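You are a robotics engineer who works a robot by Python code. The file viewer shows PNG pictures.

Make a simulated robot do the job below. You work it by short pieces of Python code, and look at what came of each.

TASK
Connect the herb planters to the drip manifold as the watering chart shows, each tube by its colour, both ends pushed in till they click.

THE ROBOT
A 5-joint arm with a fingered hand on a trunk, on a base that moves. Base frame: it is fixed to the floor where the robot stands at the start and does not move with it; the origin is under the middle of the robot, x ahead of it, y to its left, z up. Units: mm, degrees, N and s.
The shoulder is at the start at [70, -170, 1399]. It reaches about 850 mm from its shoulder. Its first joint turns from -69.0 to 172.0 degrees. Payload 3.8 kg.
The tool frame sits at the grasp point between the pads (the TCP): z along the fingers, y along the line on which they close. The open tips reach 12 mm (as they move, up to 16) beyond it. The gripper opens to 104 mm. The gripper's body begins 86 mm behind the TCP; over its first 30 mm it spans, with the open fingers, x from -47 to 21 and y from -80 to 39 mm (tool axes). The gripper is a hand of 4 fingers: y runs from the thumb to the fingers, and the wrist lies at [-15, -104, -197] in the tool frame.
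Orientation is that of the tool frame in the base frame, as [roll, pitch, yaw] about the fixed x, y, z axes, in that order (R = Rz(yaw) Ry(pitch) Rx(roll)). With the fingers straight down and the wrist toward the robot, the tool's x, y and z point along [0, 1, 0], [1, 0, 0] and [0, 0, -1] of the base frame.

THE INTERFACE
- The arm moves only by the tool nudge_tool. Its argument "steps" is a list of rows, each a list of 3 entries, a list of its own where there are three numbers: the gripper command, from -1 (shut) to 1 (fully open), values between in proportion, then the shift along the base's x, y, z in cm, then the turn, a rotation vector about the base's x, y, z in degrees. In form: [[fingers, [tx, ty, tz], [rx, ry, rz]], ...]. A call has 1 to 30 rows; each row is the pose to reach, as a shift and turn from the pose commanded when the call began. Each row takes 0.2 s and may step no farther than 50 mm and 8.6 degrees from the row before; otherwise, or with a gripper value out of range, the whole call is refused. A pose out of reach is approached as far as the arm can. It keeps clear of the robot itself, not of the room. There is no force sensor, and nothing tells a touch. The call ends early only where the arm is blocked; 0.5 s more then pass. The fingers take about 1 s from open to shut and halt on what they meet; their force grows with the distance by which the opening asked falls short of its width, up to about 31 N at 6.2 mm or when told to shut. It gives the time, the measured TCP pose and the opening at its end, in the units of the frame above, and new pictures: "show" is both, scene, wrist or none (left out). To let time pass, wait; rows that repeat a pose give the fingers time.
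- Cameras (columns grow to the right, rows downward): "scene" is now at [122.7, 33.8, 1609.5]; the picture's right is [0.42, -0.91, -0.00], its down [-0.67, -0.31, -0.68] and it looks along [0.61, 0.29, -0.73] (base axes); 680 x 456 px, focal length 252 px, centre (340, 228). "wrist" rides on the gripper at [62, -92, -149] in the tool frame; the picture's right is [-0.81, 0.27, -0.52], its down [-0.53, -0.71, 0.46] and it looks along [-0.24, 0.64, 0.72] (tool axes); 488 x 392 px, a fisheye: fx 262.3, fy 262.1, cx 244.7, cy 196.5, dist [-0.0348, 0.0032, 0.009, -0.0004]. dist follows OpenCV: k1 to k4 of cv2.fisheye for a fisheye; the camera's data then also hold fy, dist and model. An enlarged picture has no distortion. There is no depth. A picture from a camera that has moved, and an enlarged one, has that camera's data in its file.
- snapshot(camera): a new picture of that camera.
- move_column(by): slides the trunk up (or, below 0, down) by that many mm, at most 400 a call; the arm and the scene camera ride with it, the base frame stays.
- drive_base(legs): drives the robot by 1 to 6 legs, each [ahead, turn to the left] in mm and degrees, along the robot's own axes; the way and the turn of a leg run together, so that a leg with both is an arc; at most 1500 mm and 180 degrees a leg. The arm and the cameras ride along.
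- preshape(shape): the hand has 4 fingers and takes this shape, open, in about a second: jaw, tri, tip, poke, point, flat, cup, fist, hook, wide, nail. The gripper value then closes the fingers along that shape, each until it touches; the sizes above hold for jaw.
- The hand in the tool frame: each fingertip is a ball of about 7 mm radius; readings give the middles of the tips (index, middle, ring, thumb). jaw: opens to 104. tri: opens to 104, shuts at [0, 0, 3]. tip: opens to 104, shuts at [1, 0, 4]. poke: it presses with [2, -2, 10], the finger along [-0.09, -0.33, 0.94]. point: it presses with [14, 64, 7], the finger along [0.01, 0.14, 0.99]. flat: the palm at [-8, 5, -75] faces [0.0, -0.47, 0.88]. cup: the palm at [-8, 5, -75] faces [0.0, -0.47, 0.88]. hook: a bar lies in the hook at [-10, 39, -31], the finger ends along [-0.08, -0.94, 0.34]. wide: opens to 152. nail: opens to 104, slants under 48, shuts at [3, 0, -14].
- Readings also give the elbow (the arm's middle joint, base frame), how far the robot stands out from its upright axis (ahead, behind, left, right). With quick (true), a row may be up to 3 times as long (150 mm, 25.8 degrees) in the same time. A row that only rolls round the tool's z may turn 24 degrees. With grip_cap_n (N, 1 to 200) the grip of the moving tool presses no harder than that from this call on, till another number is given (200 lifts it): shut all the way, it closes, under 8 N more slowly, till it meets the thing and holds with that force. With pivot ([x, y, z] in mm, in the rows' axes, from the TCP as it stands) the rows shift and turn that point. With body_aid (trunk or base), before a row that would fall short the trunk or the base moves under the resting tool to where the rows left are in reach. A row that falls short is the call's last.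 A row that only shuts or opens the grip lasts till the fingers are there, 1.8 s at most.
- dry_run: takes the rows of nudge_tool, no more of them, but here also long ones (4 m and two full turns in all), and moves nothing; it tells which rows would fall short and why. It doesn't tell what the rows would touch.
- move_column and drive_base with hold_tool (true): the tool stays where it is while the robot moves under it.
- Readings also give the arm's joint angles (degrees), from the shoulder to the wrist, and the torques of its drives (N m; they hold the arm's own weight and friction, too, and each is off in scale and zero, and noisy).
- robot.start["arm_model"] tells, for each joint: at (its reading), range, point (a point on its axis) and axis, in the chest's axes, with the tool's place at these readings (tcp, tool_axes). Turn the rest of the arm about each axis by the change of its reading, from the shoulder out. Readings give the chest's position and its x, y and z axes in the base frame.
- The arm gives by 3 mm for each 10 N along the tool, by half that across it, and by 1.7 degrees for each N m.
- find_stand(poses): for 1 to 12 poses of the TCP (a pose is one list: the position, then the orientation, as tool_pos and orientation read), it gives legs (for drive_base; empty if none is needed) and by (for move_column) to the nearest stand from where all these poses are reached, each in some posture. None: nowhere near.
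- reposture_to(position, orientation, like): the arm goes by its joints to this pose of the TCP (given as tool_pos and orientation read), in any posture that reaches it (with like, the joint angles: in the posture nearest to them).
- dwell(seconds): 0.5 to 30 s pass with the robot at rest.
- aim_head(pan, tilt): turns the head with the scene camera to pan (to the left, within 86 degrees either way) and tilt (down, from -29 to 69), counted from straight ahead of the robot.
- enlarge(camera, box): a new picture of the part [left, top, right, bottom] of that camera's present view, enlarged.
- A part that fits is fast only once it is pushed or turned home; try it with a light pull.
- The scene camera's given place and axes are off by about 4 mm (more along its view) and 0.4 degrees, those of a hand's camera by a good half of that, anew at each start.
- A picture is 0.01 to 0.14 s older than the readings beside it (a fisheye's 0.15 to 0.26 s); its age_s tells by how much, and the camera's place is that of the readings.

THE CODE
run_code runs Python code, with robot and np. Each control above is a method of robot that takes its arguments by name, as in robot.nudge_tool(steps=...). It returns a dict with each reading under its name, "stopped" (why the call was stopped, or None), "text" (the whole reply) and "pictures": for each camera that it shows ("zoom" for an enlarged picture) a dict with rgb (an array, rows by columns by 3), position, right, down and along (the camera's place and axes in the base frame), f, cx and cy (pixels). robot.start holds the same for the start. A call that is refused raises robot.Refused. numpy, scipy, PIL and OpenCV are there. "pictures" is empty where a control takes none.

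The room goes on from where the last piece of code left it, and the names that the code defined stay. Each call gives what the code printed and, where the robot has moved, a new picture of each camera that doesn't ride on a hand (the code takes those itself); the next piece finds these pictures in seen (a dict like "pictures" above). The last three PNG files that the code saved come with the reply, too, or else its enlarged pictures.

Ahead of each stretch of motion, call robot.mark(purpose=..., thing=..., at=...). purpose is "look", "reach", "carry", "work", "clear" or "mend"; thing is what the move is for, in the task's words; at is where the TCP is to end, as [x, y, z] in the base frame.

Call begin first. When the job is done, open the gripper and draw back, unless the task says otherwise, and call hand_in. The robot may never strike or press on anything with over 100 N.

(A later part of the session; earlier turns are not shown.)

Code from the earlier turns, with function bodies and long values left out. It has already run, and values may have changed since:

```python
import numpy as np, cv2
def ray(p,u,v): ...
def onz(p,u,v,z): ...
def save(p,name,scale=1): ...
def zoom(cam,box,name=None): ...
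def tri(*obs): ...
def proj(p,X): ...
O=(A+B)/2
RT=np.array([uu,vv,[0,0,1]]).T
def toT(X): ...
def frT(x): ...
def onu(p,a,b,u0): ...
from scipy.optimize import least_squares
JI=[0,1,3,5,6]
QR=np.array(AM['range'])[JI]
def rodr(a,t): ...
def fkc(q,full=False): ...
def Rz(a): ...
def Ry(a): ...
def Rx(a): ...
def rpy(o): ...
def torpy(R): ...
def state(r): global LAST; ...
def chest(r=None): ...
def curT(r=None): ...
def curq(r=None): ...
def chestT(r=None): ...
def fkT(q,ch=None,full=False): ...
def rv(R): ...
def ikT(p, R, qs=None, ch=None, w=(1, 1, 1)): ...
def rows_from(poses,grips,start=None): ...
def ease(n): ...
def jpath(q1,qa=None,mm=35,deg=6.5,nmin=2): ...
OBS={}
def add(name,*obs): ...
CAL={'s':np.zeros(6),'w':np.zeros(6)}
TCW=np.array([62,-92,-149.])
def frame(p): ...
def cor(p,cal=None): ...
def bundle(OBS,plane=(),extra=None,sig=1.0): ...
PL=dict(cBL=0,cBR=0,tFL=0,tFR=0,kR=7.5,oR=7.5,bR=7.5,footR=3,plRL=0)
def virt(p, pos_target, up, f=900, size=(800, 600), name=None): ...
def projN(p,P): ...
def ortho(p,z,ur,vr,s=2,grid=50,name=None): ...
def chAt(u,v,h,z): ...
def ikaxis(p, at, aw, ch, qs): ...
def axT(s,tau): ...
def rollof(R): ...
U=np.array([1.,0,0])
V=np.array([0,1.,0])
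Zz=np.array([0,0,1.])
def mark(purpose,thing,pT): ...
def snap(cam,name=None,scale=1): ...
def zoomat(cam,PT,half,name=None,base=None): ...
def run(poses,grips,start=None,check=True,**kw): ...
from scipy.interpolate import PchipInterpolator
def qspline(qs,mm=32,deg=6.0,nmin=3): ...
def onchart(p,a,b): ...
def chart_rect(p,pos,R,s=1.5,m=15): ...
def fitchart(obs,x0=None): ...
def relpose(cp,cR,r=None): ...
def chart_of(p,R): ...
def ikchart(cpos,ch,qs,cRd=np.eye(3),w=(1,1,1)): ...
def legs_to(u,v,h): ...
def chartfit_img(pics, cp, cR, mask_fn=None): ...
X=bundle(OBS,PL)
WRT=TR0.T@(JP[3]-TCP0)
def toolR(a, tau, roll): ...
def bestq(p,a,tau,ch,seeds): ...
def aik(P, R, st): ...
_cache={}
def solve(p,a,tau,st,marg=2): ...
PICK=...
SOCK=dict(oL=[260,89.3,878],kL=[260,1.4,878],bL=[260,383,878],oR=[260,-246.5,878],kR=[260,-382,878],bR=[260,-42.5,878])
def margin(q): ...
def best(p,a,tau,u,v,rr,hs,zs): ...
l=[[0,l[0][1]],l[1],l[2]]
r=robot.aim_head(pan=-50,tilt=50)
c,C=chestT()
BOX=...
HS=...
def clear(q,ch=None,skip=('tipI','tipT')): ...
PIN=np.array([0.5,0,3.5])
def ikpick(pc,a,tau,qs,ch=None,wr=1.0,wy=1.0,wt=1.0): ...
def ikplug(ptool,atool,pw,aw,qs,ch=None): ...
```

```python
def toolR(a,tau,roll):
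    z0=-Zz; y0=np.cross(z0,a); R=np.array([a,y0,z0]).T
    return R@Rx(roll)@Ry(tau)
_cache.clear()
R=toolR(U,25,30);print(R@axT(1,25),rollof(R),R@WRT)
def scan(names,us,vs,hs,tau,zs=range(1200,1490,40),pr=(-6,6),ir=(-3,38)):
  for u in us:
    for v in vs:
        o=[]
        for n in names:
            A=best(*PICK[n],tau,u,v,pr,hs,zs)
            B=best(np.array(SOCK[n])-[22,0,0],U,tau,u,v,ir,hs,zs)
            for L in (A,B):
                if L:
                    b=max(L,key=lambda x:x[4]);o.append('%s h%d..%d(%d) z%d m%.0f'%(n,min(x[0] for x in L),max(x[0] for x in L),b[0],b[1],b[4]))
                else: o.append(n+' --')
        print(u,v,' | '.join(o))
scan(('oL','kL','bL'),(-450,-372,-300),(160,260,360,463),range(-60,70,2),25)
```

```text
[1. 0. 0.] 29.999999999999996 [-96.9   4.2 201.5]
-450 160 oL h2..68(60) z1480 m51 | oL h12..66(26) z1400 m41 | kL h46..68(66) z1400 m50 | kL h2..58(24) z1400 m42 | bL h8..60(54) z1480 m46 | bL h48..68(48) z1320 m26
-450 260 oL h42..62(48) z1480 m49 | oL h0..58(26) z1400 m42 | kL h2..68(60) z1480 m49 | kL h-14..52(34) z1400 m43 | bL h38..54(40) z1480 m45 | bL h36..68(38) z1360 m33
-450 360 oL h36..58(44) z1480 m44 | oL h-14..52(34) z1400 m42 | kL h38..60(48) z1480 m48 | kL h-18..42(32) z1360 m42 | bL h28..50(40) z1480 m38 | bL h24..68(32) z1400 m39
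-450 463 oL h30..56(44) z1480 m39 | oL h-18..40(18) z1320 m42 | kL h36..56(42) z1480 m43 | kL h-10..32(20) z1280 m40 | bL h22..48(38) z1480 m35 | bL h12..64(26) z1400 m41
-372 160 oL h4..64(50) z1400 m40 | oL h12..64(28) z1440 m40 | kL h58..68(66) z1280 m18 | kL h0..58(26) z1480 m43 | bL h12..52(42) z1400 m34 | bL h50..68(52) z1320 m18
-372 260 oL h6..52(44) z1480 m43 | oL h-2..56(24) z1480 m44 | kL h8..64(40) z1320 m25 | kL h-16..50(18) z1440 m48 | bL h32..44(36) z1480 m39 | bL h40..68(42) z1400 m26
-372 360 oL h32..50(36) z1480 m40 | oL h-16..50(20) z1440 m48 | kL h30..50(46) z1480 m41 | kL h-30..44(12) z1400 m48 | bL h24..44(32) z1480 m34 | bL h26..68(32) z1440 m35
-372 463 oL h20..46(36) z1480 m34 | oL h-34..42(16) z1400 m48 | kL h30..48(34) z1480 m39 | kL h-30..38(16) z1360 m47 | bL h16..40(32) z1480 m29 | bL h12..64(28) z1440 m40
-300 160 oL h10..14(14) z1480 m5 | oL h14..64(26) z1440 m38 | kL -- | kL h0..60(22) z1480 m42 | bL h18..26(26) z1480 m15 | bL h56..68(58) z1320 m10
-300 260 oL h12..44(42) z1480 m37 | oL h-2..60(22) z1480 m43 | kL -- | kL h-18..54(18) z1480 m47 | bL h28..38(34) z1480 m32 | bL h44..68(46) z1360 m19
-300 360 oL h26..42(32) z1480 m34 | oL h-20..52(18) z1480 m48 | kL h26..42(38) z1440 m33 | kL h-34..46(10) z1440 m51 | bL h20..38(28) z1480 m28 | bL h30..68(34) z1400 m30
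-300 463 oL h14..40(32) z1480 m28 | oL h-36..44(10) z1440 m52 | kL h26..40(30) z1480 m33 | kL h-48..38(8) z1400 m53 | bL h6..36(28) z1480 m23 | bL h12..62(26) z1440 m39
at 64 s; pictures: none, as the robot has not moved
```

```python
scan(('oR','kR','bR'),(-350,-300,-250,-200),(-200,-100,0,100,200),range(-70,40,1),25,zs=range(1280,1490,40))
```

```text
-350 -200 oR -- | oR h17..39(28) z1440 m38 | kR h27..30(30) z1480 m12 | kR h-3..39(23) z1480 m45 | bR -- | bR --
-350 -100 oR h19..22(21) z1480 m11 | oR h2..39(25) z1480 m43 | kR h25..25(25) z1480 m10 | kR h-21..39(16) z1440 m48 | bR h17..19(17) z1480 m8 | bR h32..39(35) z1400 m31
-350 0 oR h15..18(17) z1480 m4 | oR h-15..39(22) z1480 m47 | kR h20..21(20) z1480 m12 | kR h-36..39(7) z1400 m49 | bR -- | bR h18..39(28) z1440 m38
-350 100 oR -- | oR h-31..39(20) z1440 m49 | kR h14..18(16) z1480 m4 | kR h-29..37(13) z1360 m48 | bR -- | bR h2..39(25) z1480 m43
-350 200 oR h6..16(15) z1320 m6 | oR h-33..38(4) z1360 m48 | kR -- | kR h-17..15(3) z1280 m41 | bR h2..11(11) z1320 m9 | bR h-14..39(22) z1480 m47
-300 -200 oR h24..24(24) z1480 m7 | oR h18..39(27) z1440 m37 | kR h27..31(27) z1480 m9 | kR h-4..39(21) z1480 m43 | bR h22..22(22) z1480 m5 | bR --
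-300 -100 oR h19..20(20) z1480 m10 | oR h2..39(23) z1480 m42 | kR h24..25(25) z1480 m5 | kR h-23..39(17) z1480 m49 | bR h16..16(16) z1480 m7 | bR h35..39(39) z1400 m25
-300 0 oR h12..16(14) z1480 m4 | oR h-16..39(18) z1480 m46 | kR h19..19(19) z1480 m6 | kR h-38..39(10) z1440 m53 | bR -- | bR h19..39(28) z1440 m37
-300 100 oR -- | oR h-32..39(10) z1440 m50 | kR h12..15(13) z1480 m5 | kR h-41..37(10) z1400 m51 | bR -- | bR h2..39(23) z1480 m41
-300 200 oR h5..10(10) z1360 m4 | oR h-45..39(3) z1400 m52 | kR -- | kR h-29..18(-3) z1280 m48 | bR h-3..7(6) z1360 m7 | bR h-16..39(19) z1480 m46
-250 -200 oR h25..25(25) z1480 m4 | oR h20..39(27) z1440 m35 | kR h32..33(33) z1480 m3 | kR h-5..39(20) z1480 m42 | bR h22..22(22) z1480 m2 | bR --
-250 -100 oR -- | oR h2..39(21) z1440 m41 | kR h26..26(26) z1480 m3 | kR h-25..39(15) z1480 m48 | bR h15..15(15) z1480 m3 | bR h39..39(39) z1280 m5
-250 0 oR h10..14(12) z1480 m5 | oR h-18..39(16) z1480 m46 | kR -- | kR h-41..39(11) z1480 m53 | bR h7..7(7) z1480 m2 | bR h21..39(27) z1440 m35
-250 100 oR -- | oR h-36..39(12) z1480 m51 | kR h11..13(11) z1480 m7 | kR h-52..39(4) z1400 m53 | bR -- | bR h2..39(21) z1440 m41
-250 200 oR h1..4(4) z1360 m3 | oR h-52..39(7) z1440 m55 | kR -- | kR h-41..33(-5) z1320 m52 | bR h-6..4(-1) z1360 m7 | bR h-18..39(17) z1480 m45
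-200 -200 oR h26..26(26) z1480 m2 | oR h24..39(29) z1400 m27 | kR h35..35(35) z1480 m2 | kR h-6..39(18) z1480 m41 | bR h23..23(23) z1480 m2 | bR --
-200 -100 oR -- | oR h2..39(21) z1480 m39 | kR -- | kR h-28..39(12) z1480 m47 | bR h14..14(14) z1480 m4 | bR --
-200 0 oR h10..12(10) z1480 m7 | oR h-21..39(14) z1480 m45 | kR -- | kR h-46..38(8) z1480 m52 | bR h6..6(6) z1480 m2 | bR h24..39(30) z1400 m27
-200 100 oR -- | oR h-41..39(9) z1480 m51 | kR h10..11(10) z1480 m7 | kR h-59..38(0) z1440 m56 | bR -- | bR h2..39(21) z1480 m39
-200 200 oR -- | oR h-53..38(3) z1440 m56 | kR -- | kR h-51..39(-10) z1360 m55 | bR h-11..1(-10) z1360 m6 | bR h-20..39(15) z1480 m44
at 64 s; pictures: none, as the robot has not moved
```

```python
for z in (1410,1445):
  ch=(np.array([c[0],c[1],z]),C)
  for n in ('oL','kL','bL'):
    q,e1,e2=ikpick(np.array(PICK[n][0],float),V,25,np.array([-10,20,100,-70,20.]),ch);print(z,n,q,e2,clear(q,ch))
    at=fkT(q,ch)[1].T@V
    for d in (40,0):
        q2,e=ikplug(PIN,at,np.array(SOCK[n])-[19+d,0,0],U,np.array([20,25,50,-70,90.]),ch);print('     ',q2,e,round(rollof(fkT(q2,ch)[1])),clear(q2,ch), 'cam',fkT(q2,ch)[0]+fkT(q2,ch)[1]@TCW)
```

```text
1410 oL [-35.9  40.2  95.6 -13.2  77.3] [-5.8 -3.6 -1. ] (13.1, 'ringk', 'table')
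      [-13.3  44.6  80.6 -74.6 138.3] 0.0 -2 (40.7, 'ringk', 'table') cam [ 201.3  185.9 1039.8]
      [ -4.6  43.3  71.4 -71.2 132.5] 0.0 0 (17.0, 'cam', 'plantsL') cam [ 241.3  182.5 1041.7]
1410 kL [-29.1  22.4 104.6 -30.1  59.1] [-4.6 -4.2 -2.4] (13.7, 'ringk', 'table')
      [-13.9  48.8  68.5 -66.2 136.9] 0.0 -8 (43.6, 'ringk', 'table') cam [ 206.4  114.5 1028.6]
      [ -3.5  47.3  57.9 -61.7 129.6] 0.0 -6 (16.4, 'th', 'man') cam [ 246.4  109.5 1032.3]
1410 bL [-46.5  48.1  95.4  -5.1  85.6] [-0.1 -0.  -0. ] (10.5, 'ringk', 'table')
      [ -0.5  20.2  94.5 -82.6 134.7] 0.0 27 (28.0, 'ringk', 'table') cam [ 192.4  388.8 1066.1]
      [  6.2  20.6  86.  -80.8 132.2] 0.0 27 (13.8, 'idx', 'plL') cam [ 232.4  391.5 1066. ]
1445 oL [-31.6  34.1  87.9  -9.9  70.8] [-6.6 -4.8 -2.1] (14.1, 'ringk', 'table')
      [ -9.4  41.2  71.9 -68.9 136.2] 0.0 1 (40.6, 'ringk', 'table') cam [ 206.6  177.8 1044.3]
      [ -0.3  40.2  61.6 -65.  130.5] 0.0 2 (11.9, 'cam', 'plantsL') cam [ 246.6  174.3 1046. ]
1445 kL [-26.4  19.5  96.4 -24.9  55.9] [-4.3 -4.4 -2.8] (13.8, 'ringk', 'table')
      [ -9.3  45.5  59.  -58.5 134.2] 0.0 -4 (42.7, 'ringk', 'table') cam [ 207.7  104.8 1035.4]
      [  2.1  44.2  46.2 -53.  126.7] 0.0 -2 (16.2, 'th', 'man') cam [ 247.7   99.5 1038.7]
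1445 bL [-41.1  39.9  87.7  -1.8  77.3] [-2.9 -2.  -0.8] (12.0, 'ringk', 'table')
      [  0.8  18.7  86.7 -77.5 135.2] 0.0 28 (28.7, 'ringk', 'table') cam [ 197.8  385.9 1066.4]
      [  7.8  19.1  77.7 -75.4 132.8] 0.0 28 (14.5, 'idx', 'plL') cam [ 237.8  388.5 1066.3]
at 64 s; pictures: none, as the robot has not moved
```

```python
for dh in (0,6):
 for z in (1290,1330,1370,1410,1485):
  ch=(np.array([c[0],c[1],z]),Rz(dh)@C)
  for n in ('oL','kL'):
    sol=[ikpick(np.array(PICK[n][0],float),V,25,np.array(s,float),ch) for s in ([-10,20,100,-70,20.],[-40,45,100,-10,80],[0,0,90,-40,0])]
    q,e1,e2=min(sol,key=lambda x:np.linalg.norm(x[2])+10*np.linalg.norm(x[1]))
    at=fkT(q,ch)[1].T@V
    q2,e=ikplug(PIN,at,np.array(SOCK[n])-[45,0,0],U,np.array([20,25,50,-70,90.]),ch)
    print(dh,z,n,q,e2,'|',q2,e,round(rollof(fkT(q2,ch)[1])))
```

```text
0 1290 oL [-54.   82.6 123.6 -42.2 119.2] [  4.1  -4.9 -10.7] | [  -6.    51.2   92.2 -103.5  125.3] 0.0 -15
0 1290 kL [-36.6  40.1 127.8 -43.4  77.7] [-6.  -2.9  0.4] | [-23.3  61.7  89.  -85.5 142.4] 0.0 -21
0 1330 oL [-47.7  64.5 110.6 -20.  102. ] [ 1.   0.2 -0.3] | [-16.5  52.4  93.4 -86.2 136.8] 0.0 -10
0 1330 kL [-34.1  32.2 120.9 -40.1  69.4] [-5.6 -3.7 -1. ] | [-18.9  56.6  82.1 -79.7 139.5] 0.0 -16
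0 1370 oL [-41.1  49.6 103.3 -16.3  87.2] [-3.8 -1.8  0.1] | [-14.3  48.3  86.4 -79.4 137.9] 0.0 -5
0 1370 kL [-31.7  26.6 113.1 -35.5  63.6] [-5.1 -4.1 -1.8] | [-14.9  52.3  74.4 -72.7 137. ] 0.0 -11
0 1410 oL [-35.9  40.2  95.6 -13.2  77.3] [-5.8 -3.6 -1. ] | [-10.4  44.1  77.6 -73.5 136.2] 0.0 -1
0 1410 kL [-29.1  22.4 104.6 -30.1  59.1] [-4.6 -4.2 -2.4] | [-10.4  48.3  65.1 -64.8 134.4] 0.0 -7
0 1485 oL [-26.4  28.8  77.7  -5.3  64.9] [-6.9 -5.9 -3.3] | [ -0.7  37.5  56.  -59.7 131.4] 0.0 4
0 1485 kL [-22.8  16.7  86.  -18.4  52.9] [-4.  -4.5 -3.2] | [  2.5  41.5  38.7 -45.2 127.3] 0.0 1
6 1290 oL [-59.4  85.4 128.6 -61.1 127.7] [  3.5 -11.6 -20.2] | [  -3.5   51.8   81.8 -112.6  125.7] 0.0 -22
6 1290 kL [-45.3  57.8 128.1 -42.6  99.6] [ 1.   0.1 -0.5] | [-34.4  65.3  87.9 -87.4 149.7] 0.0 -29
6 1330 oL [-57.9  78.5 116.4 -36.3 120.4] [  8.3  -3.6 -11.3] | [-13.4  51.8  85.8 -98.8 132.6] 0.0 -19
6 1330 kL [-41.4  45.2 120.7 -36.8  86.9] [-0.8 -0.3  0.1] | [-31.5  60.9  82.4 -78.8 149.9] 0.0 -22
6 1370 oL [-49.6  60.3 102.7 -14.7 102.2] [ 4.3  1.3 -1. ] | [-23.1  52.5  86.5 -80.4 143.8] 0.0 -11
6 1370 kL [-37.9  36.5 112.8 -31.8  78. ] [-1.7 -0.9 -0.1] | [-26.9  56.2  75.2 -70.7 147.9] 0.0 -16
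6 1410 oL [-42.5  47.5  94.2  -9.7  89.2] [-0.3 -0.1 -0. ] | [-20.4  48.5  79.  -71.6 144.9] 0.0 -6
6 1410 kL [-34.4  30.1 104.3 -26.5  71.4] [-2.1 -1.5 -0.5] | [-21.6  51.8  66.2 -62.2 145.1] 0.0 -11
6 1485 oL [-31.2  33.4  75.9  -1.1  74. ] [-4.  -2.9 -1.2] | [-10.2  41.   58.5 -56.7 140.5] 0.0 2
6 1485 kL [-27.1  21.9  85.8 -15.2  62.5] [-2.4 -2.2 -1.2] | [ -7.4  44.1  40.6 -42.3 137.1] 0.0 -2
at 64 s; pictures: none, as the robot has not moved
```

```python
mark('reach','orange tube, left end',[95,294,850])
r=robot.drive_base(legs=[[0,6.5]]);state(r)
pc=np.array([95,292,849.])
qk,e1,e2=ikpick(pc,V,25,np.array([-40,45,100,-10,80.]));print(qk,e2)
qp,e1,e2=ikpick(pc+[0,0,45],V,25,qk);print(qp,e2)
qm=(curq()+qp)/2
ps,Q=qspline([curq(),qp],mm=42,deg=7.8)
for (p,R),q in zip(ps,Q): print(p,clear(q,skip=()))
print(robot.dry_run(steps=rows_from(ps,0,fkT(curq())))['text'])
```

```text
stopped None | TCP(T) [ 171.   644.  1142.2] rpy(T) [-172.3    1.   123.9] w 103.9 | base [-372.1  461.8] 35.4 chestz 1409.5 q [  32.6    1.6  111.5 -114.8    0.7] t 65.0
[-43.3  48.4  93.8  -9.1  90.6] [ 0.3  0.2 -0. ]
[-51.9  64.  103.6 -15.4 106.4] [ 6.2  1.6 -1.9]
[ 178.   630.8 1123.2] (187.4, 'ringk', 'plantsL')
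[ 187.2  613.8 1100.4] (158.6, 'ringk', 'plantsL')
[ 196.5  592.3 1074.9] (126.2, 'ringk', 'plantsL')
[ 205.   566.7 1048.2] (92.9, 'ringk', 'plantsL')
[ 212.   537.6 1021.7] (63.1, 'ringk', 'plantsL')
[216.8 506.  996.9] (36.8, 'palm', 'plantsL')
[219.  473.5 974.7] (23.9, 'palm', 'plantsL')
[218.4 441.5 955.9] (15.5, 'idx', 'plL')
[214.9 411.5 940.5] (7.4, 'idx', 'plL')
[208.3 384.6 928.4] (12.4, 'idx', 'plL')
[199.  361.4 919.1] (21.2, 'idx2', 'plL')
[187.  342.4 912. ] (28.0, 'idx2', 'plL')
[172.7 327.1 906.7] (39.2, 'idx2', 'plL')
[156.9 315.2 902.8] (50.8, 'tipT', 'table')
[140.2 306.1 900.1] (48.7, 'tipT', 'table')
[123.6 299.2 898.3] (47.3, 'tipI', 'table')
[108.4 294.  897.4] (45.7, 'tipI', 'table')
[ 95.4 290.2 897. ] (44.7, 'tipI', 'table')
every row is in reach
fingertips at the last pose, as now bent (base frame): [[544.0, 498.0, 888.0], [505.0, 447.0, 936.0], [510.0, 430.0, 938.0], [439.0, 446.0, 901.0]]
at 65 s; pictures: scene
```

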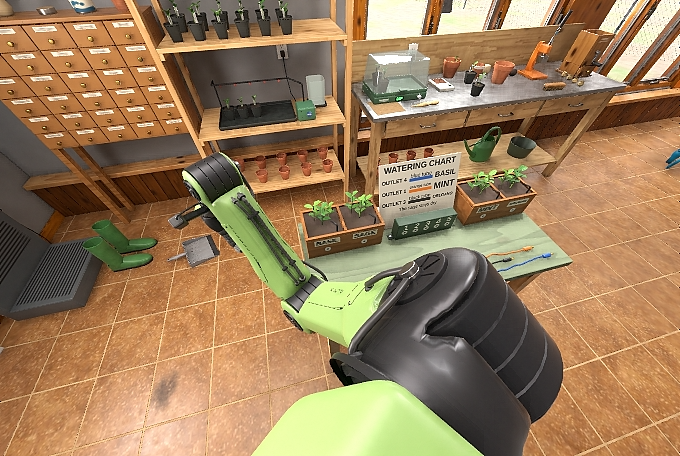

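```python
def qproj(q,p,pt=PIN,ch=None):
    ch=ch or chestT()
    def f(x):
        P,R=fkT(x,ch);return np.r_[(P+R@pt-p)*20,(x-q)*np.array([1,1,1,1,1])]
    return least_squares(f,np.clip(q,QR[:,0]+.6,QR[:,1]-.6),bounds=(QR[:,0]+.3,QR[:,1]-.3)).x
def pinof(q,pt=PIN): P,R=fkT(q);return P+R@pt
def cpath(qa,qb,via=(),n=8,pt=PIN,sq=None):
    pts=np.array([pinof(qa,pt),*via,pinof(qb,pt)],float);d=np.r_[0,np.cumsum(np.linalg.norm(np.diff(pts,axis=0),axis=1))];d/=d[-1]
    f=PchipInterpolator(d,pts) if len(via) else (lambda s:pts[0]+s*(pts[1]-pts[0]))
    sq=sq or (lambda s:s)
    return [qa]+[qproj(qa+(qb-qa)*sq(s),f(s),pt) for s in np.arange(1,n)/n]+[qb]
def show(ps,Q,k=1):
    cl=[clear(q) for q in Q];i=int(np.argmin([x[0] for x in cl]));print(len(Q),'rows; least clearance',cl[i],'at row',i,ps[i][0])
S8=snap('scene');Zs1=zoomat('scene',[260,0,880],26,'a.png',S8);Zs2=zoomat('scene',[260,-310,880],26,'b.png',S8)
qp=qproj(qk,pc+[0,0,42]);print(qp,rv(fkT(qp)[1]@fkT(qk)[1].T))
ps,Q=qspline(cpath(curq(),qp,via=[[125,400,965]]),mm=44,deg=8);show(ps,Q)
r=run(ps,np.interp(np.arange(len(ps)),[0,len(ps)-3],[1,-0.48]),fkT(curq()));print(r['fingertips'])
Wp=snap('wrist','w.png',2)
```

```text
[-50.8  63.   99.1  -4.5  91.7] [-3.6 -0.3 15.4]
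14 rows; least clearance (54.5, 'ringk', 'table') at row 13 [ 95.5 290.3 894.1]
stopped None | TCP(T) [ 95.3 290.5 894.2] rpy(T) [-179.2  -21.5  105.3] w 32.8 | base [-372.1  461.8] 35.4 chestz 1409.3 q [-50.9  63.1  99.3  -4.6  91.8] t 68.3
[[0.8, 23.5, 3.9], [-9.2, -3.9, -47.8], [-25.0, -7.0, -56.3], [0.4, -20.1, 2.1]]
at 68 s; pictures: scene, a.png, b.png, w.png
```

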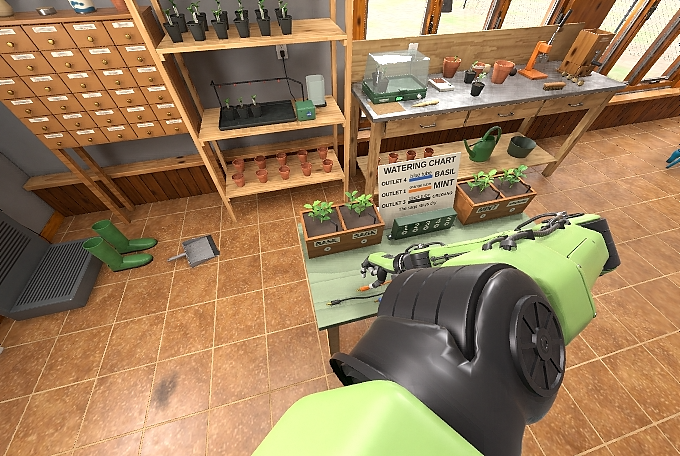

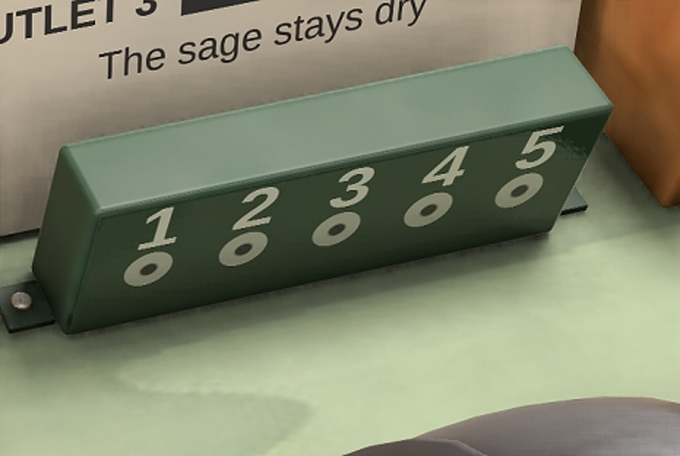

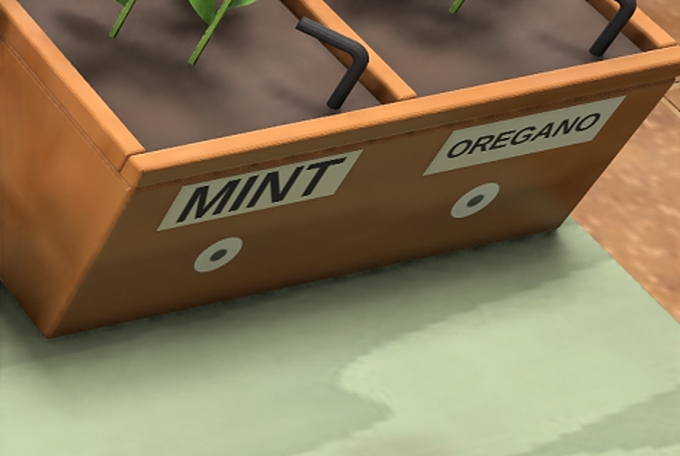

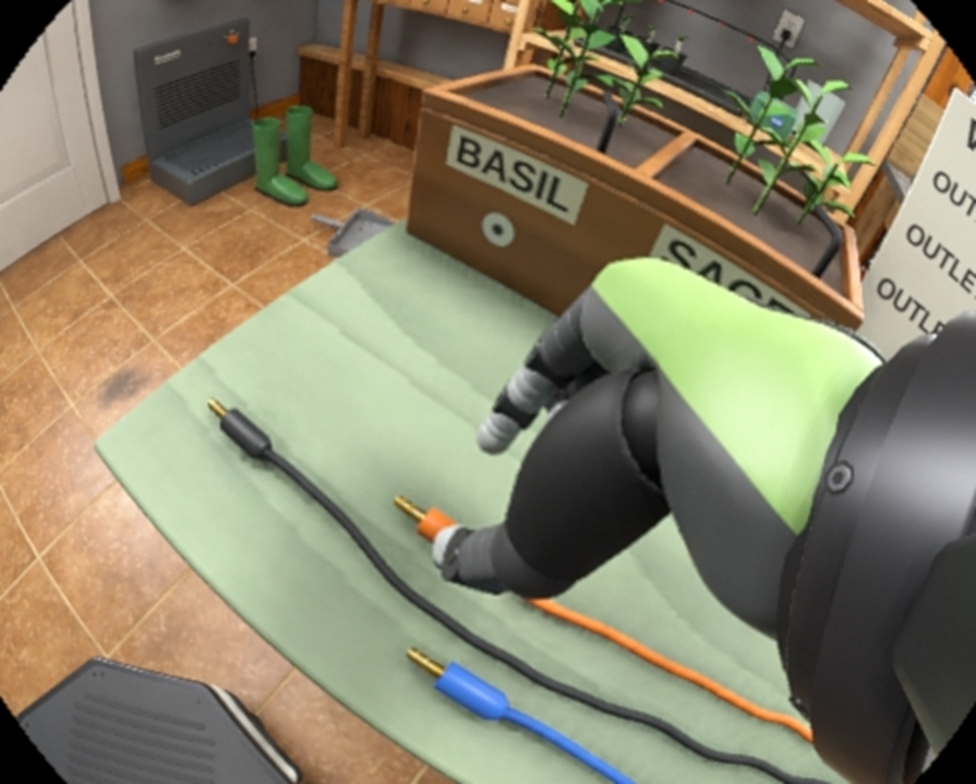

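```python
Za=zoomat('wrist',[75,300,848],62,'a.png',Wp)
Zb=zoomat('wrist',[260,383,878],33,None,Wp);Zk=zoomat('wrist',[73,405,848],33,None,Wp)
save(np.hstack([Zb['rgb'],Zk['rgb']]),'b.png')
S9=snap('scene');Zc=zoomat('scene',[90,310,870],26,'c.png',S9)
for n in ('oL','bL'): print(n,proj(cor(Za),X[n]),proj(cor(Zc),X[n]))
print(proj(cor(Zb),X['basil']),proj(cor(Zk),X['kL']))
```

```text
oL [233.5  91.1] [294.2 249.3]
bL [248.1 371.8] [452.2 345.2]
[246.9 251. ] [153.8 146.9]
at 68 s; pictures: a.png, b.png, c.png
```

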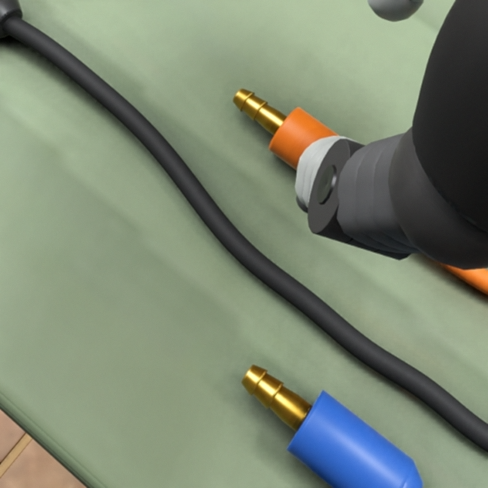

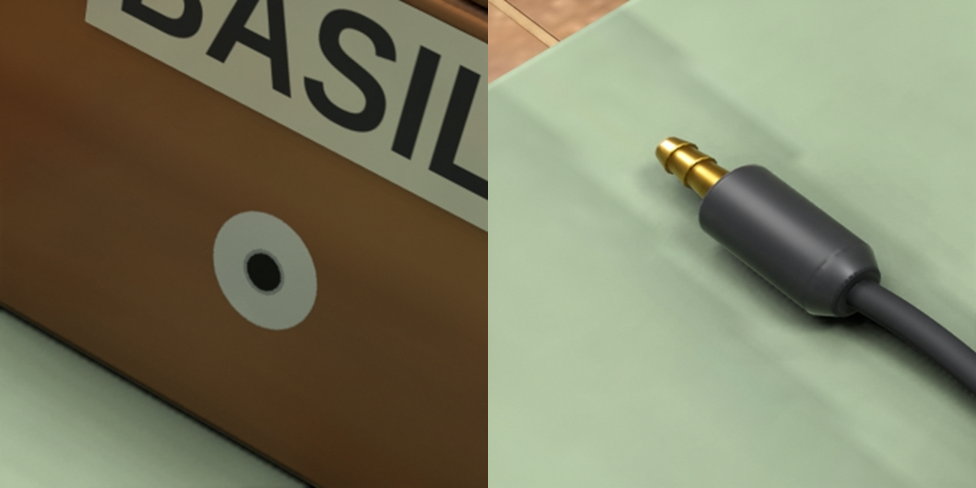

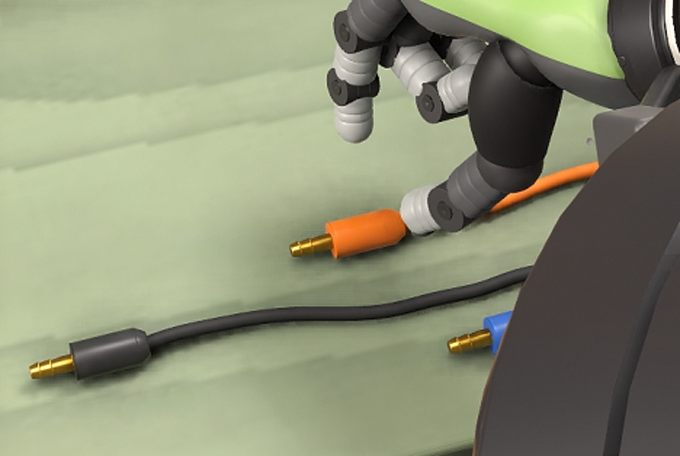

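```python
add('oL',(Za,238,96),(Zc,290,250));add('bL',(Za,249,372),(Zc,448,346));add('kL',(Zk,175,146),(Zc,30,372));add('basil',(Zb,264,272))
for n,a in dict(o1=(148,269),o2=(243,248.5),o3=(337,229),o4=(427.5,209.5)).items(): add(n,(Zs1,*a))
add('mint',(Zs2,218,255));add('oreg',(Zs2,474.5,200.5))
def bundle2(OBS,plane,verbose=True):
    names=list(OBS); X0=np.array([toT(tri(*[(cor(p),a,b) for p,a,b in OBS[n]])[0]) for n in names])
    grp={};items=[]
    for i,n in enumerate(names):
        for p,a,b in OBS[n]:
            k=(p['cam'],tuple(np.round(p['position'],0)));g=grp.setdefault(k,len(grp))
            o,d=ray(p,a,b);B=p.get('B');B=frame(p) if B is None else B
            items.append((i,g,p['cam']=='w',toT(o),RT.T@d,RT.T@B,p['f']))
    I=np.array([t[0] for t in items]);G=np.array([t[1] for t in items]);Wc=np.array([t[2] for t in items]);Oo=np.array([t[3] for t in items]);D=np.array([t[4] for t in items]);Bs=np.array([t[5] for t in items]);Fs=np.array([t[6] for t in items])
    ng=len(grp);socks=[i for i,n in enumerate(names) if n in ('o1','o2','o3','o4','basil','sage','mint','oreg')];pl=[(i,plane[n]) for i,n in enumerate(names) if n in plane]
    def f(x,detail=False):
        cal=np.where(Wc[:,None],x[6:12],x[:6]);gg=x[16:16+6*ng].reshape(-1,6);Xs=x[16+6*ng:].reshape(-1,3)
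        o=Oo+np.einsum('nij,nj->ni',Bs,cal[:,:3])+gg[G,:3];w=np.radians(np.einsum('nij,nj->ni',Bs,cal[:,3:])+gg[G,3:]);d=D+np.cross(w,D)
        v=Xs[I]-o;e=np.cross(d,v)
        if detail: return np.linalg.norm(e,axis=1)
        e=e/np.hypot(0.3,np.linalg.norm(v,axis=1)/Fs*1.2)[:,None]
        S=Xs[socks]
        return np.r_[e.ravel(),x[:3]/np.array([3,3,5]),x[3:6]/0.35,x[6:9]/np.array([1.6,1.6,2.8]),x[9:12]/0.2,(gg/np.array([.7,.7,.7,.05,.05,.05])).ravel(),[(Xs[i,2]-x[12]-h)/0.5 for i,h in pl],(S[:,2]-x[13])/0.3,(S[:,0]-x[14]-x[15]*S[:,1]/1000)/0.5]
    s=least_squares(f,np.r_[CAL['s'],CAL['w'],841,878,260,0,np.zeros(6*ng),X0.ravel()],loss='soft_l1')
    x=s.x;CAL['s'],CAL['w']=x[:6],x[6:12]
    print('cost',round(s.cost,1),'cal',np.round(x[:12],2).tolist(),'ztable,zsock,u,slope',x[12:16]);print('group shifts max',np.abs(x[16:16+6*ng].reshape(-1,6)).max(0).round(2).tolist())
    return dict(zip(names,x[16+6*ng:].reshape(-1,3)))
XT=bundle2(OBS,PL)
for n in ('o1','o2','o3','o4','basil','sage','mint','oreg','oL','kL','bL','oR','kR','bR'): print(n,XT[n],[round(float(np.linalg.norm(proj(cor(p),frT(XT[n]))-[a,b])),1) for p,a,b in OBS[n]])
```

```text
cost 20.6 cal [-1.91, 1.05, 4.88, 0.05, 0.1, 0.18, 0.31, -0.01, 3.82, 0.13, 0.01, -0.21] ztable,zsock,u,slope [838.5 876.7 260.1   4.2]
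group shifts max [0.43, 0.39, 0.5, 0.02, 0.01, 0.04]
o1 [260.6  89.  876.7] [0.9, 1.6, 1.9, 1.6]
o2 [260.3  44.9 876.7] [1.0, 0.9, 0.9, 1.5]
o3 [260.    0.8 876.7] [0.4, 1.0, 0.5, 2.2]
o4 [259.8 -43.1 876.7] [0.6, 1.0, 0.2, 1.0]
basil [261.6 381.9 876.7] [0.3, 2.6, 1.3, 5.6]
sage [261.2 248.1 876.8] [0.7, 0.9, 0.9, 2.7, 1.3]
mint [ 259.  -246.4  876.7] [0.1, 0.4, 0.2, 0.3, 2.1]
oreg [ 258.5 -382.6  876.7] [0.1, 0.4, 2.1]
oL [ 96.2 325.6 845.9] [2.0, 1.0, 1.1, 2.5, 2.6]
kL [ 75.5 431.4 846. ] [0.9, 1.5, 0.3, 6.5, 2.3]
bL [ 45.2 281.5 846. ] [2.7, 1.0, 0.5, 0.8, 1.5]
oR [  95.6 -366.4  846. ] [1.4, 1.6]
kR [  71.5 -260.7  846. ] [0.7, 1.1, 1.5]
bR [  51.4 -411.5  846.1] [1.2, 1.4]
at 68 s; pictures: none, as the robot has not moved
```

```python
ZT=839.;ZP=846.
def ortho2(p,z,cu,cv,hu=30,hv=45,s=6):
    return ortho(p,z,(cu-hu,cu+hu),(cv-hv,cv+hv),s,10)
save(np.vstack([ortho2(Za,ZP,90,300),ortho2(Zc,ZP,90,300)]),'a.png')
Zf=zoom('wrist',[205,195,305,295]);Zf['cam']='w';Zf['B']=frame(Wp)
def mk(p,pts,col=(255,0,0),rad=None):
    im=p['rgb'].copy() if isinstance(p,dict) else p
    for P in pts:
        c=proj(cor(p),frT(P));cv2.drawMarker(im,(int(round(c[0])),int(round(c[1]))),col,cv2.MARKER_CROSS,9,1)
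        if rad: cv2.circle(im,(int(round(c[0])),int(round(c[1]))),int(round(rad*p['f']/((frT(P)-cor(p)['position'])@cor(p)['along']))),col,1)
    return im
P,R=curT();tips=[P+R@np.array(t) for t in LAST['fingertips']]
save(mk(Zf,[tips[0],tips[3]],rad=7),'b.png');save(mk(Zc,tips,rad=7),'c.png')
```

```text
at 68 s; pictures: a.png, b.png, c.png
```

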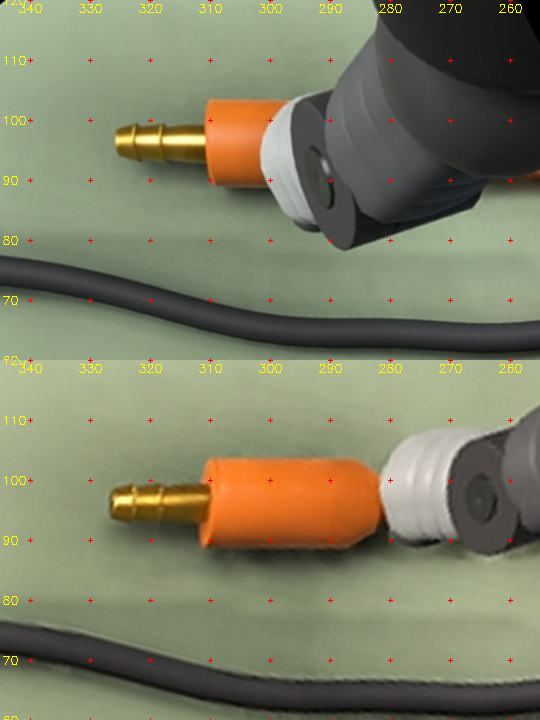

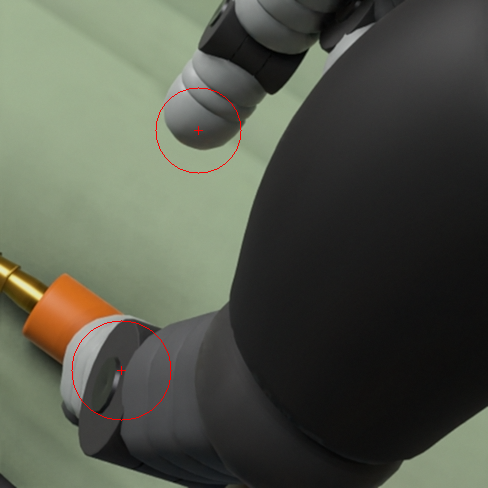

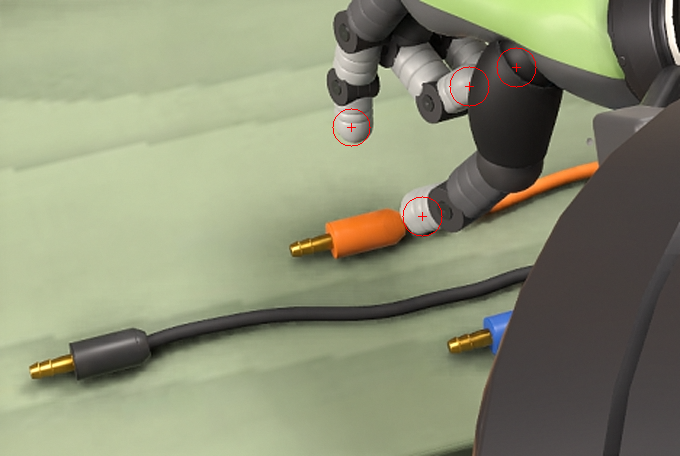

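```python
pc=np.array([96.0,294,846.])
qk,e1,e2=ikpick(pc,V,25,qk);print(qk,e2)
qa=qproj(qk,pc+[0,0,14])
qa,_,e2=ikpick(pc+[0,0,14],V,25,qk);print(qa,e2)
ps,Q=qspline(cpath(curq(),qa,n=3)+[qk],mm=12,deg=5);show(ps,Q)
print(fkT(curq())[0]-curT()[0],rv(fkT(curq())[1]@curT()[1].T))
print(LAST['joint torques'])
r=run(ps,-0.55,fkT(curq()));print(r['fingertips'],r['joint torques'],ps[-1][0])
Wq=snap('wrist');Za2=zoomat('wrist',pc,40,'a.png',Wq);S10=snap('scene');Zc2=zoomat('scene',pc,22,'b.png',S10)
```

```text
[-42.7  47.5  93.6  -9.3  89.5] [0.1 0.  0. ]
[-45.   51.3  96.6 -10.9  93.4] [ 1.4  0.6 -0.1]
7 rows; least clearance (7.5, 'ringk', 'table') at row 6 [ 96.  292.1 849. ]
[ 1.3 -0.2 -0.1] [-0.  -0.1 -0.1]
[1.29, 8.85, 0.33, 2.53, -0.01, 0.54, -0.03]
stopped None | TCP(T) [ 95.6 292.1 851.7] rpy(T) [-179.9  -25.5   89.8] w 24.0 | base [-372.1  461.8] 35.4 chestz 1409.1 q [-42.9  48.   93.8  -9.1  90.4] t 70.2
[[0.4, 19.1, 4.2], [-8.9, -4.3, -47.1], [-25.0, -7.0, -56.3], [2.4, -19.1, 3.6]] [-1.86, 7.81, 0.06, 1.24, 0.01, -0.23, -0.08] [ 96.  292.1 849. ]
at 70 s; pictures: scene, a.png, b.png
```

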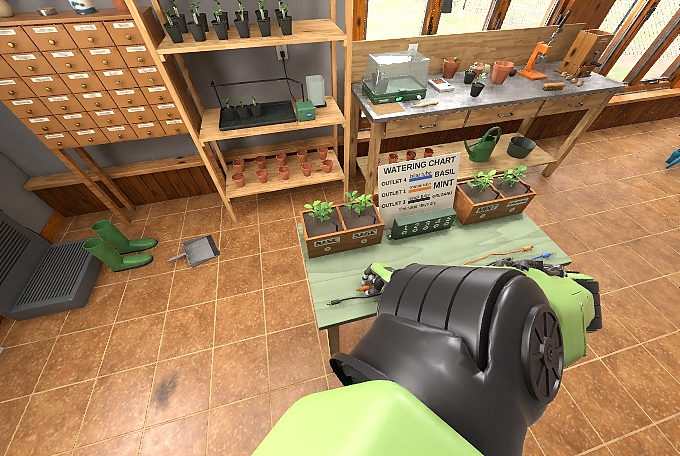

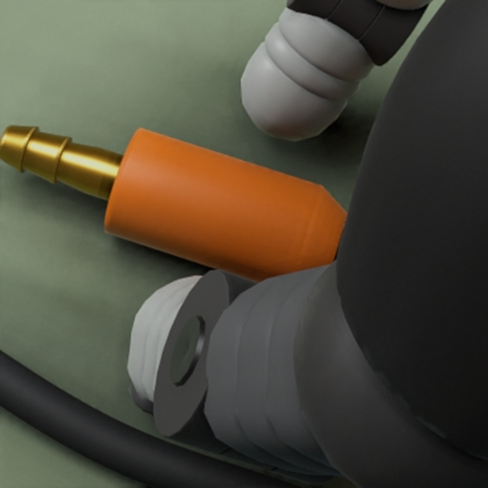

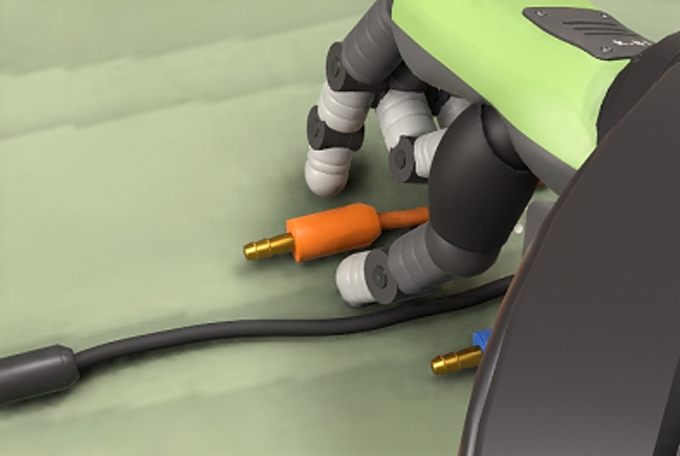

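```python
QC=qk.copy()
def go(qs,g,mm=35,deg=7,nmin=2,quiet=False,**kw):
    global QC
    ps,Q=qspline([QC]+list(qs),mm=mm,deg=deg,nmin=nmin)
    if not quiet: show(ps,Q)
    gg=g(len(ps)) if callable(g) else g
    r=run(ps,gg,fkT(QC),**kw)
    if r is not None:
        QC=Q[-1].copy();P,R=curT();print('  off aim',P-ps[-1][0],rv(R@ps[-1][1].T),'torques',np.array(r['joint torques'])[JI].tolist())
    return r
q1,_,_=ikpick(pc+[0,0,2.0],V,25,qk)
r=go([q1],lambda n:[-0.6]*(n-1)+[-0.7],nmin=2,grip_cap_n=20)
r=robot.nudge_tool(steps=[[-1,[0,0,0],[0,0,0]]]);state(r);print(r['fingertips'],r['joint torques'])
Wq=snap('wrist');Za2=zoomat('wrist',pc+[0,6,0],40,'a.png',Wq);S10=snap('scene');Zc2=zoomat('scene',pc,22,'b.png',S10)
```

```text
2 rows; least clearance (8.7, 'ringk', 'table') at row 0 [ 95.2 292.3 850.2]
stopped None | TCP(T) [ 98.3 292.9 851.7] rpy(T) [-179.9  -25.3   89.8] w 17.8 | base [-372.1  461.8] 35.4 chestz 1408.9 q [-42.7  47.9  93.7  -9.2  90.3] t 71.1
  off aim [2.3 0.9 0.7] [ 0.3  0.1 -0.1] torques [-1.0, 9.12, 1.54, 0.07, -0.08]
stopped None | TCP(T) [ 98.8 293.3 852.4] rpy(T) [-180.   -25.3   89.9] w 12.8 | base [-372.1  461.8] 35.4 chestz 1409.0 q [-42.6  48.   93.6  -9.1  90.3] t 71.8
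[[1.8, 11.1, 3.2], [-8.8, -2.7, -59.3], [-25.2, -5.4, -64.6], [2.1, -10.4, 0.7]] [-2.07, 8.26, 0.29, 1.51, 0.05, 0.17, 0.01]
at 72 s; pictures: scene, a.png, b.png
```

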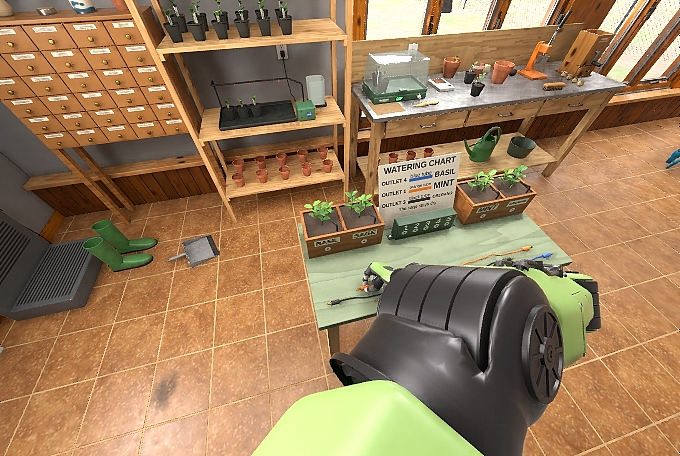

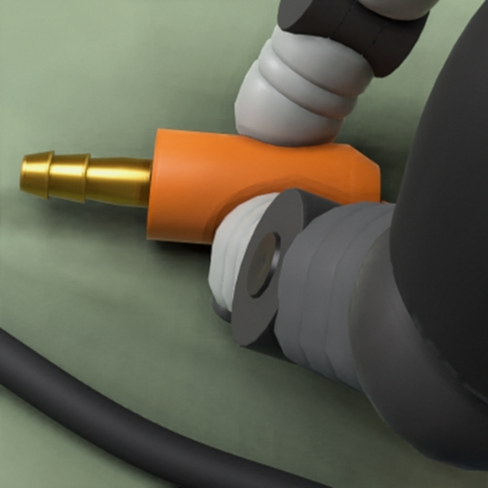

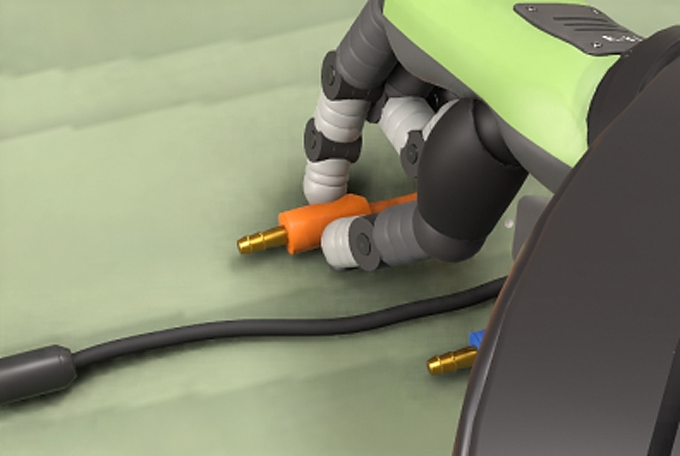

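```python
from scipy.ndimage import map_coordinates,gaussian_filter
PROF_B=[(15.5,2.1),(11.8,3.1),(11.79,2.55),(7.8,3.1),(7.79,2.7),(0,2.9)]
PROF_P=[(0,7.1),(-23.5,7.1),(-28,4.6)]
def silh(p,F,a,prof,ds=1.0):
    # the two silhouette lines of a solid of revolution (table frame) in picture p
    c=cor(p);o=toT(c['position']);out=[]
    S=[];Rr=[]
    for (s0,r0),(s1,r1) in zip(prof,prof[1:]):
        if abs(s0-s1)<0.1: continue
        n=max(2,int(abs(s1-s0)/ds));t=(np.arange(n)+.5)/n;S+=list(s0+t*(s1-s0));Rr+=list(r0+t*(r1-r0))
    S=np.array(S);Rr=np.array(Rr);Cc=F+S[:,None]*a;w=np.cross(a,Cc-o);w/=np.linalg.norm(w,axis=1)[:,None]
    return [projN(c,(Cc+sg*Rr[:,None]*w)@RT.T+O) for sg in (1,-1)],S
def circ(p,Cn,a,r,n=48):
    e1=np.cross(a,[0.3,0.5,0.8]);e1/=np.linalg.norm(e1);e2=np.cross(a,e1);t=np.linspace(0,2*np.pi,n)
    return projN(cor(p),(Cn+r*(np.cos(t)[:,None]*e1+np.sin(t)[:,None]*e2))@RT.T+O)
def overlay(p,F=None,a=None,sock=None,sc=2,crop=None):
    im=cv2.resize(p['rgb'],None,fx=sc,fy=sc,interpolation=cv2.INTER_CUBIC)
    def pl(m,col): cv2.polylines(im,[np.round(((m+.5)*sc-.5)*16).astype(np.int32)],False,col,1,cv2.LINE_AA,4)
    if F is not None:
        for prof in (PROF_B,PROF_P):
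            for m in silh(p,F,a,prof,0.5)[0]: pl(m,(255,0,255))
        for s,r in ((15.5,2.1),(11.8,3.1),(7.8,3.1),(0,7.1),(-23.5,7.1)): pl(circ(p,F+s*a,a,r),(255,0,255))
    if sock is not None:
        for r in (3.5,11): pl(circ(p,np.array(sock,float),U,r),(255,0,0))
    if crop is not None: im=im[crop[1]*sc:crop[3]*sc,crop[0]*sc:crop[2]*sc]
    return im
def fitplug(obs,F0,a0,pin=None,wpin=1/1.5,wa=1/15.):
    # obs: (picture, kind, x, y): 'tip' centre of tip, 'edge' on the body's silhouette, 'face' on the front rim, 'barb' on the shank's silhouette
    e1=np.cross(a0,Zz);e1/=np.linalg.norm(e1);e2=np.cross(a0,e1)
    def un(x):
        a=a0+np.radians(x[3])*e1+np.radians(x[4])*e2;return x[:3],a/np.linalg.norm(a)
    def f(x):
        F,a=un(x);res=[]
        for p,k,px,py in obs:
            o,d=ray(cor(p),px,py);o=toT(o);d=RT.T@d;sg=np.hypot(0.08,np.linalg.norm(F-o)/p['f'])
            if k=='tip': res+=list(np.cross(d,F+15.5*a-o)/sg)
            elif k in('edge','barb'):
                n=np.cross(d,a);res.append((abs(n@(F-o))/np.linalg.norm(n)-(7.1 if k=='edge' else 2.8))/sg)
            elif k=='corner':
                w=np.cross(a,F-o);w/=np.linalg.norm(w);res+=list(min((np.cross(d,F+s_*7.1*w-o) for s_ in (1,-1)),key=np.linalg.norm)/sg)
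            elif k=='face':
                w=(o-F)-((o-F)@a)*a;w/=np.linalg.norm(w);w2=np.cross(a,w);t=np.linspace(-1.5,1.5,601)
                Pp=F+7.1*(np.cos(t)[:,None]*w+np.sin(t)[:,None]*w2);cc=np.cross(d,Pp-o);i=np.argmin(np.linalg.norm(cc,axis=1));res.append((cc[i]@w2)/sg)
        if pin is not None: res+=list(np.cross(a,pin-F)*wpin)
        res+=[x[3]*wa,x[4]*wa]
        return np.array(res)
    s=least_squares(f,np.r_[F0,0,0],loss='soft_l1',diff_step=None);F,a=un(s.x)
    print('plug face',F,'axis',np.round(a,3).tolist(),'cost',round(s.cost,1));return F,a
P,R=curT();pin=P+R@(np.array(LAST['fingertips'][0])+LAST['fingertips'][3])/2;print(pin)
F,a=fitplug([(Za2,'tip',21,175),(Za2,'corner',158,129),(Za2,'corner',148,238),(Za2,'edge',225,134),(Za2,'edge',205,242),(Za2,'edge',345,145),(Za2,'face',149,185),
             (Zc2,'tip',240,246),(Zc2,'edge',300,208),(Zc2,'edge',350,195),(Zc2,'edge',310,250),(Zc2,'corner',281,213),(Zc2,'corner',292,254)],np.array([97,310,847.]),V,pin)
print('in tool',R.T@(F-P),np.round(R.T@a,3).tolist(),'pin to axis',np.cross(a,pin-F),(F-pin)@a)
save(overlay(Za2,F,a,crop=(0,80,420,320)),'a.png');save(overlay(Zc2,F,a,sc=4,crop=(220,160,430,290)),'b.png')
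```

```text
[ 99.2 295.9 851.5]
plug face [ 95.3 312.4 850.9] axis [-0.22, 0.975, -0.013] cost 59.7
in tool [16.6 -3.6  9.5] [0.876, -0.221, 0.429] pin to axis [ 0.3  0.1 -0.2] 16.90378227155924
at 72 s; pictures: a.png, b.png
```

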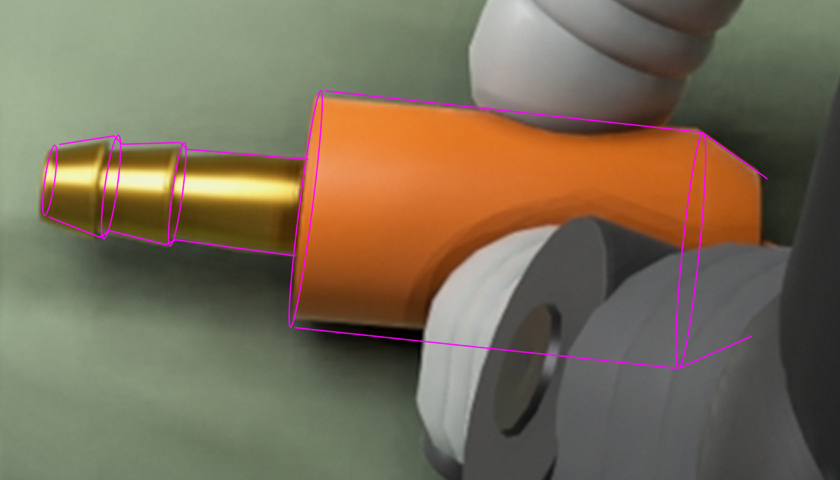

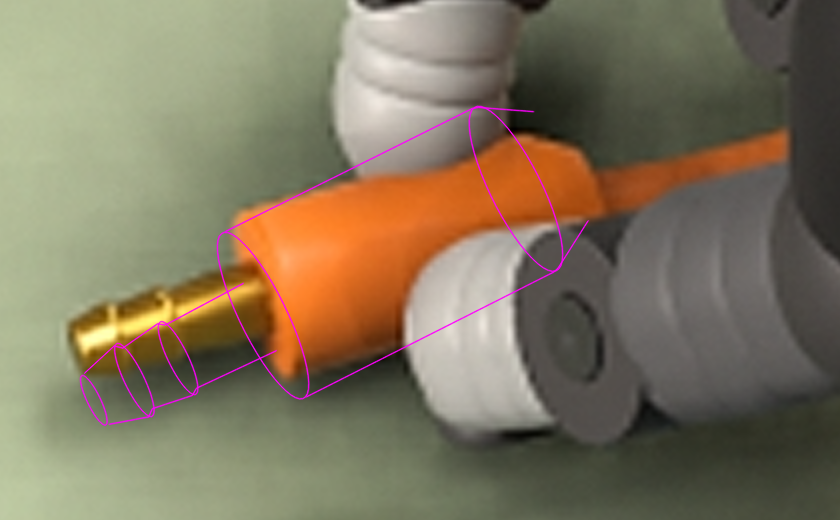

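```python
r=robot.snapshot(camera='wrist');print(r['text'][:200],r['pictures']['wrist']['age_s'])
Wq=snap('wrist');Za2=zoomat('wrist',pc+[0,6,0],40,'a.png',Wq);S10=snap('scene');Zc2=zoomat('scene',pc,22,'b.png',S10);print(Za2['age_s'],Zc2['age_s'])
```

```text
taken 0.24
0.24 0.076
at 72 s; pictures: a.png, b.png
```

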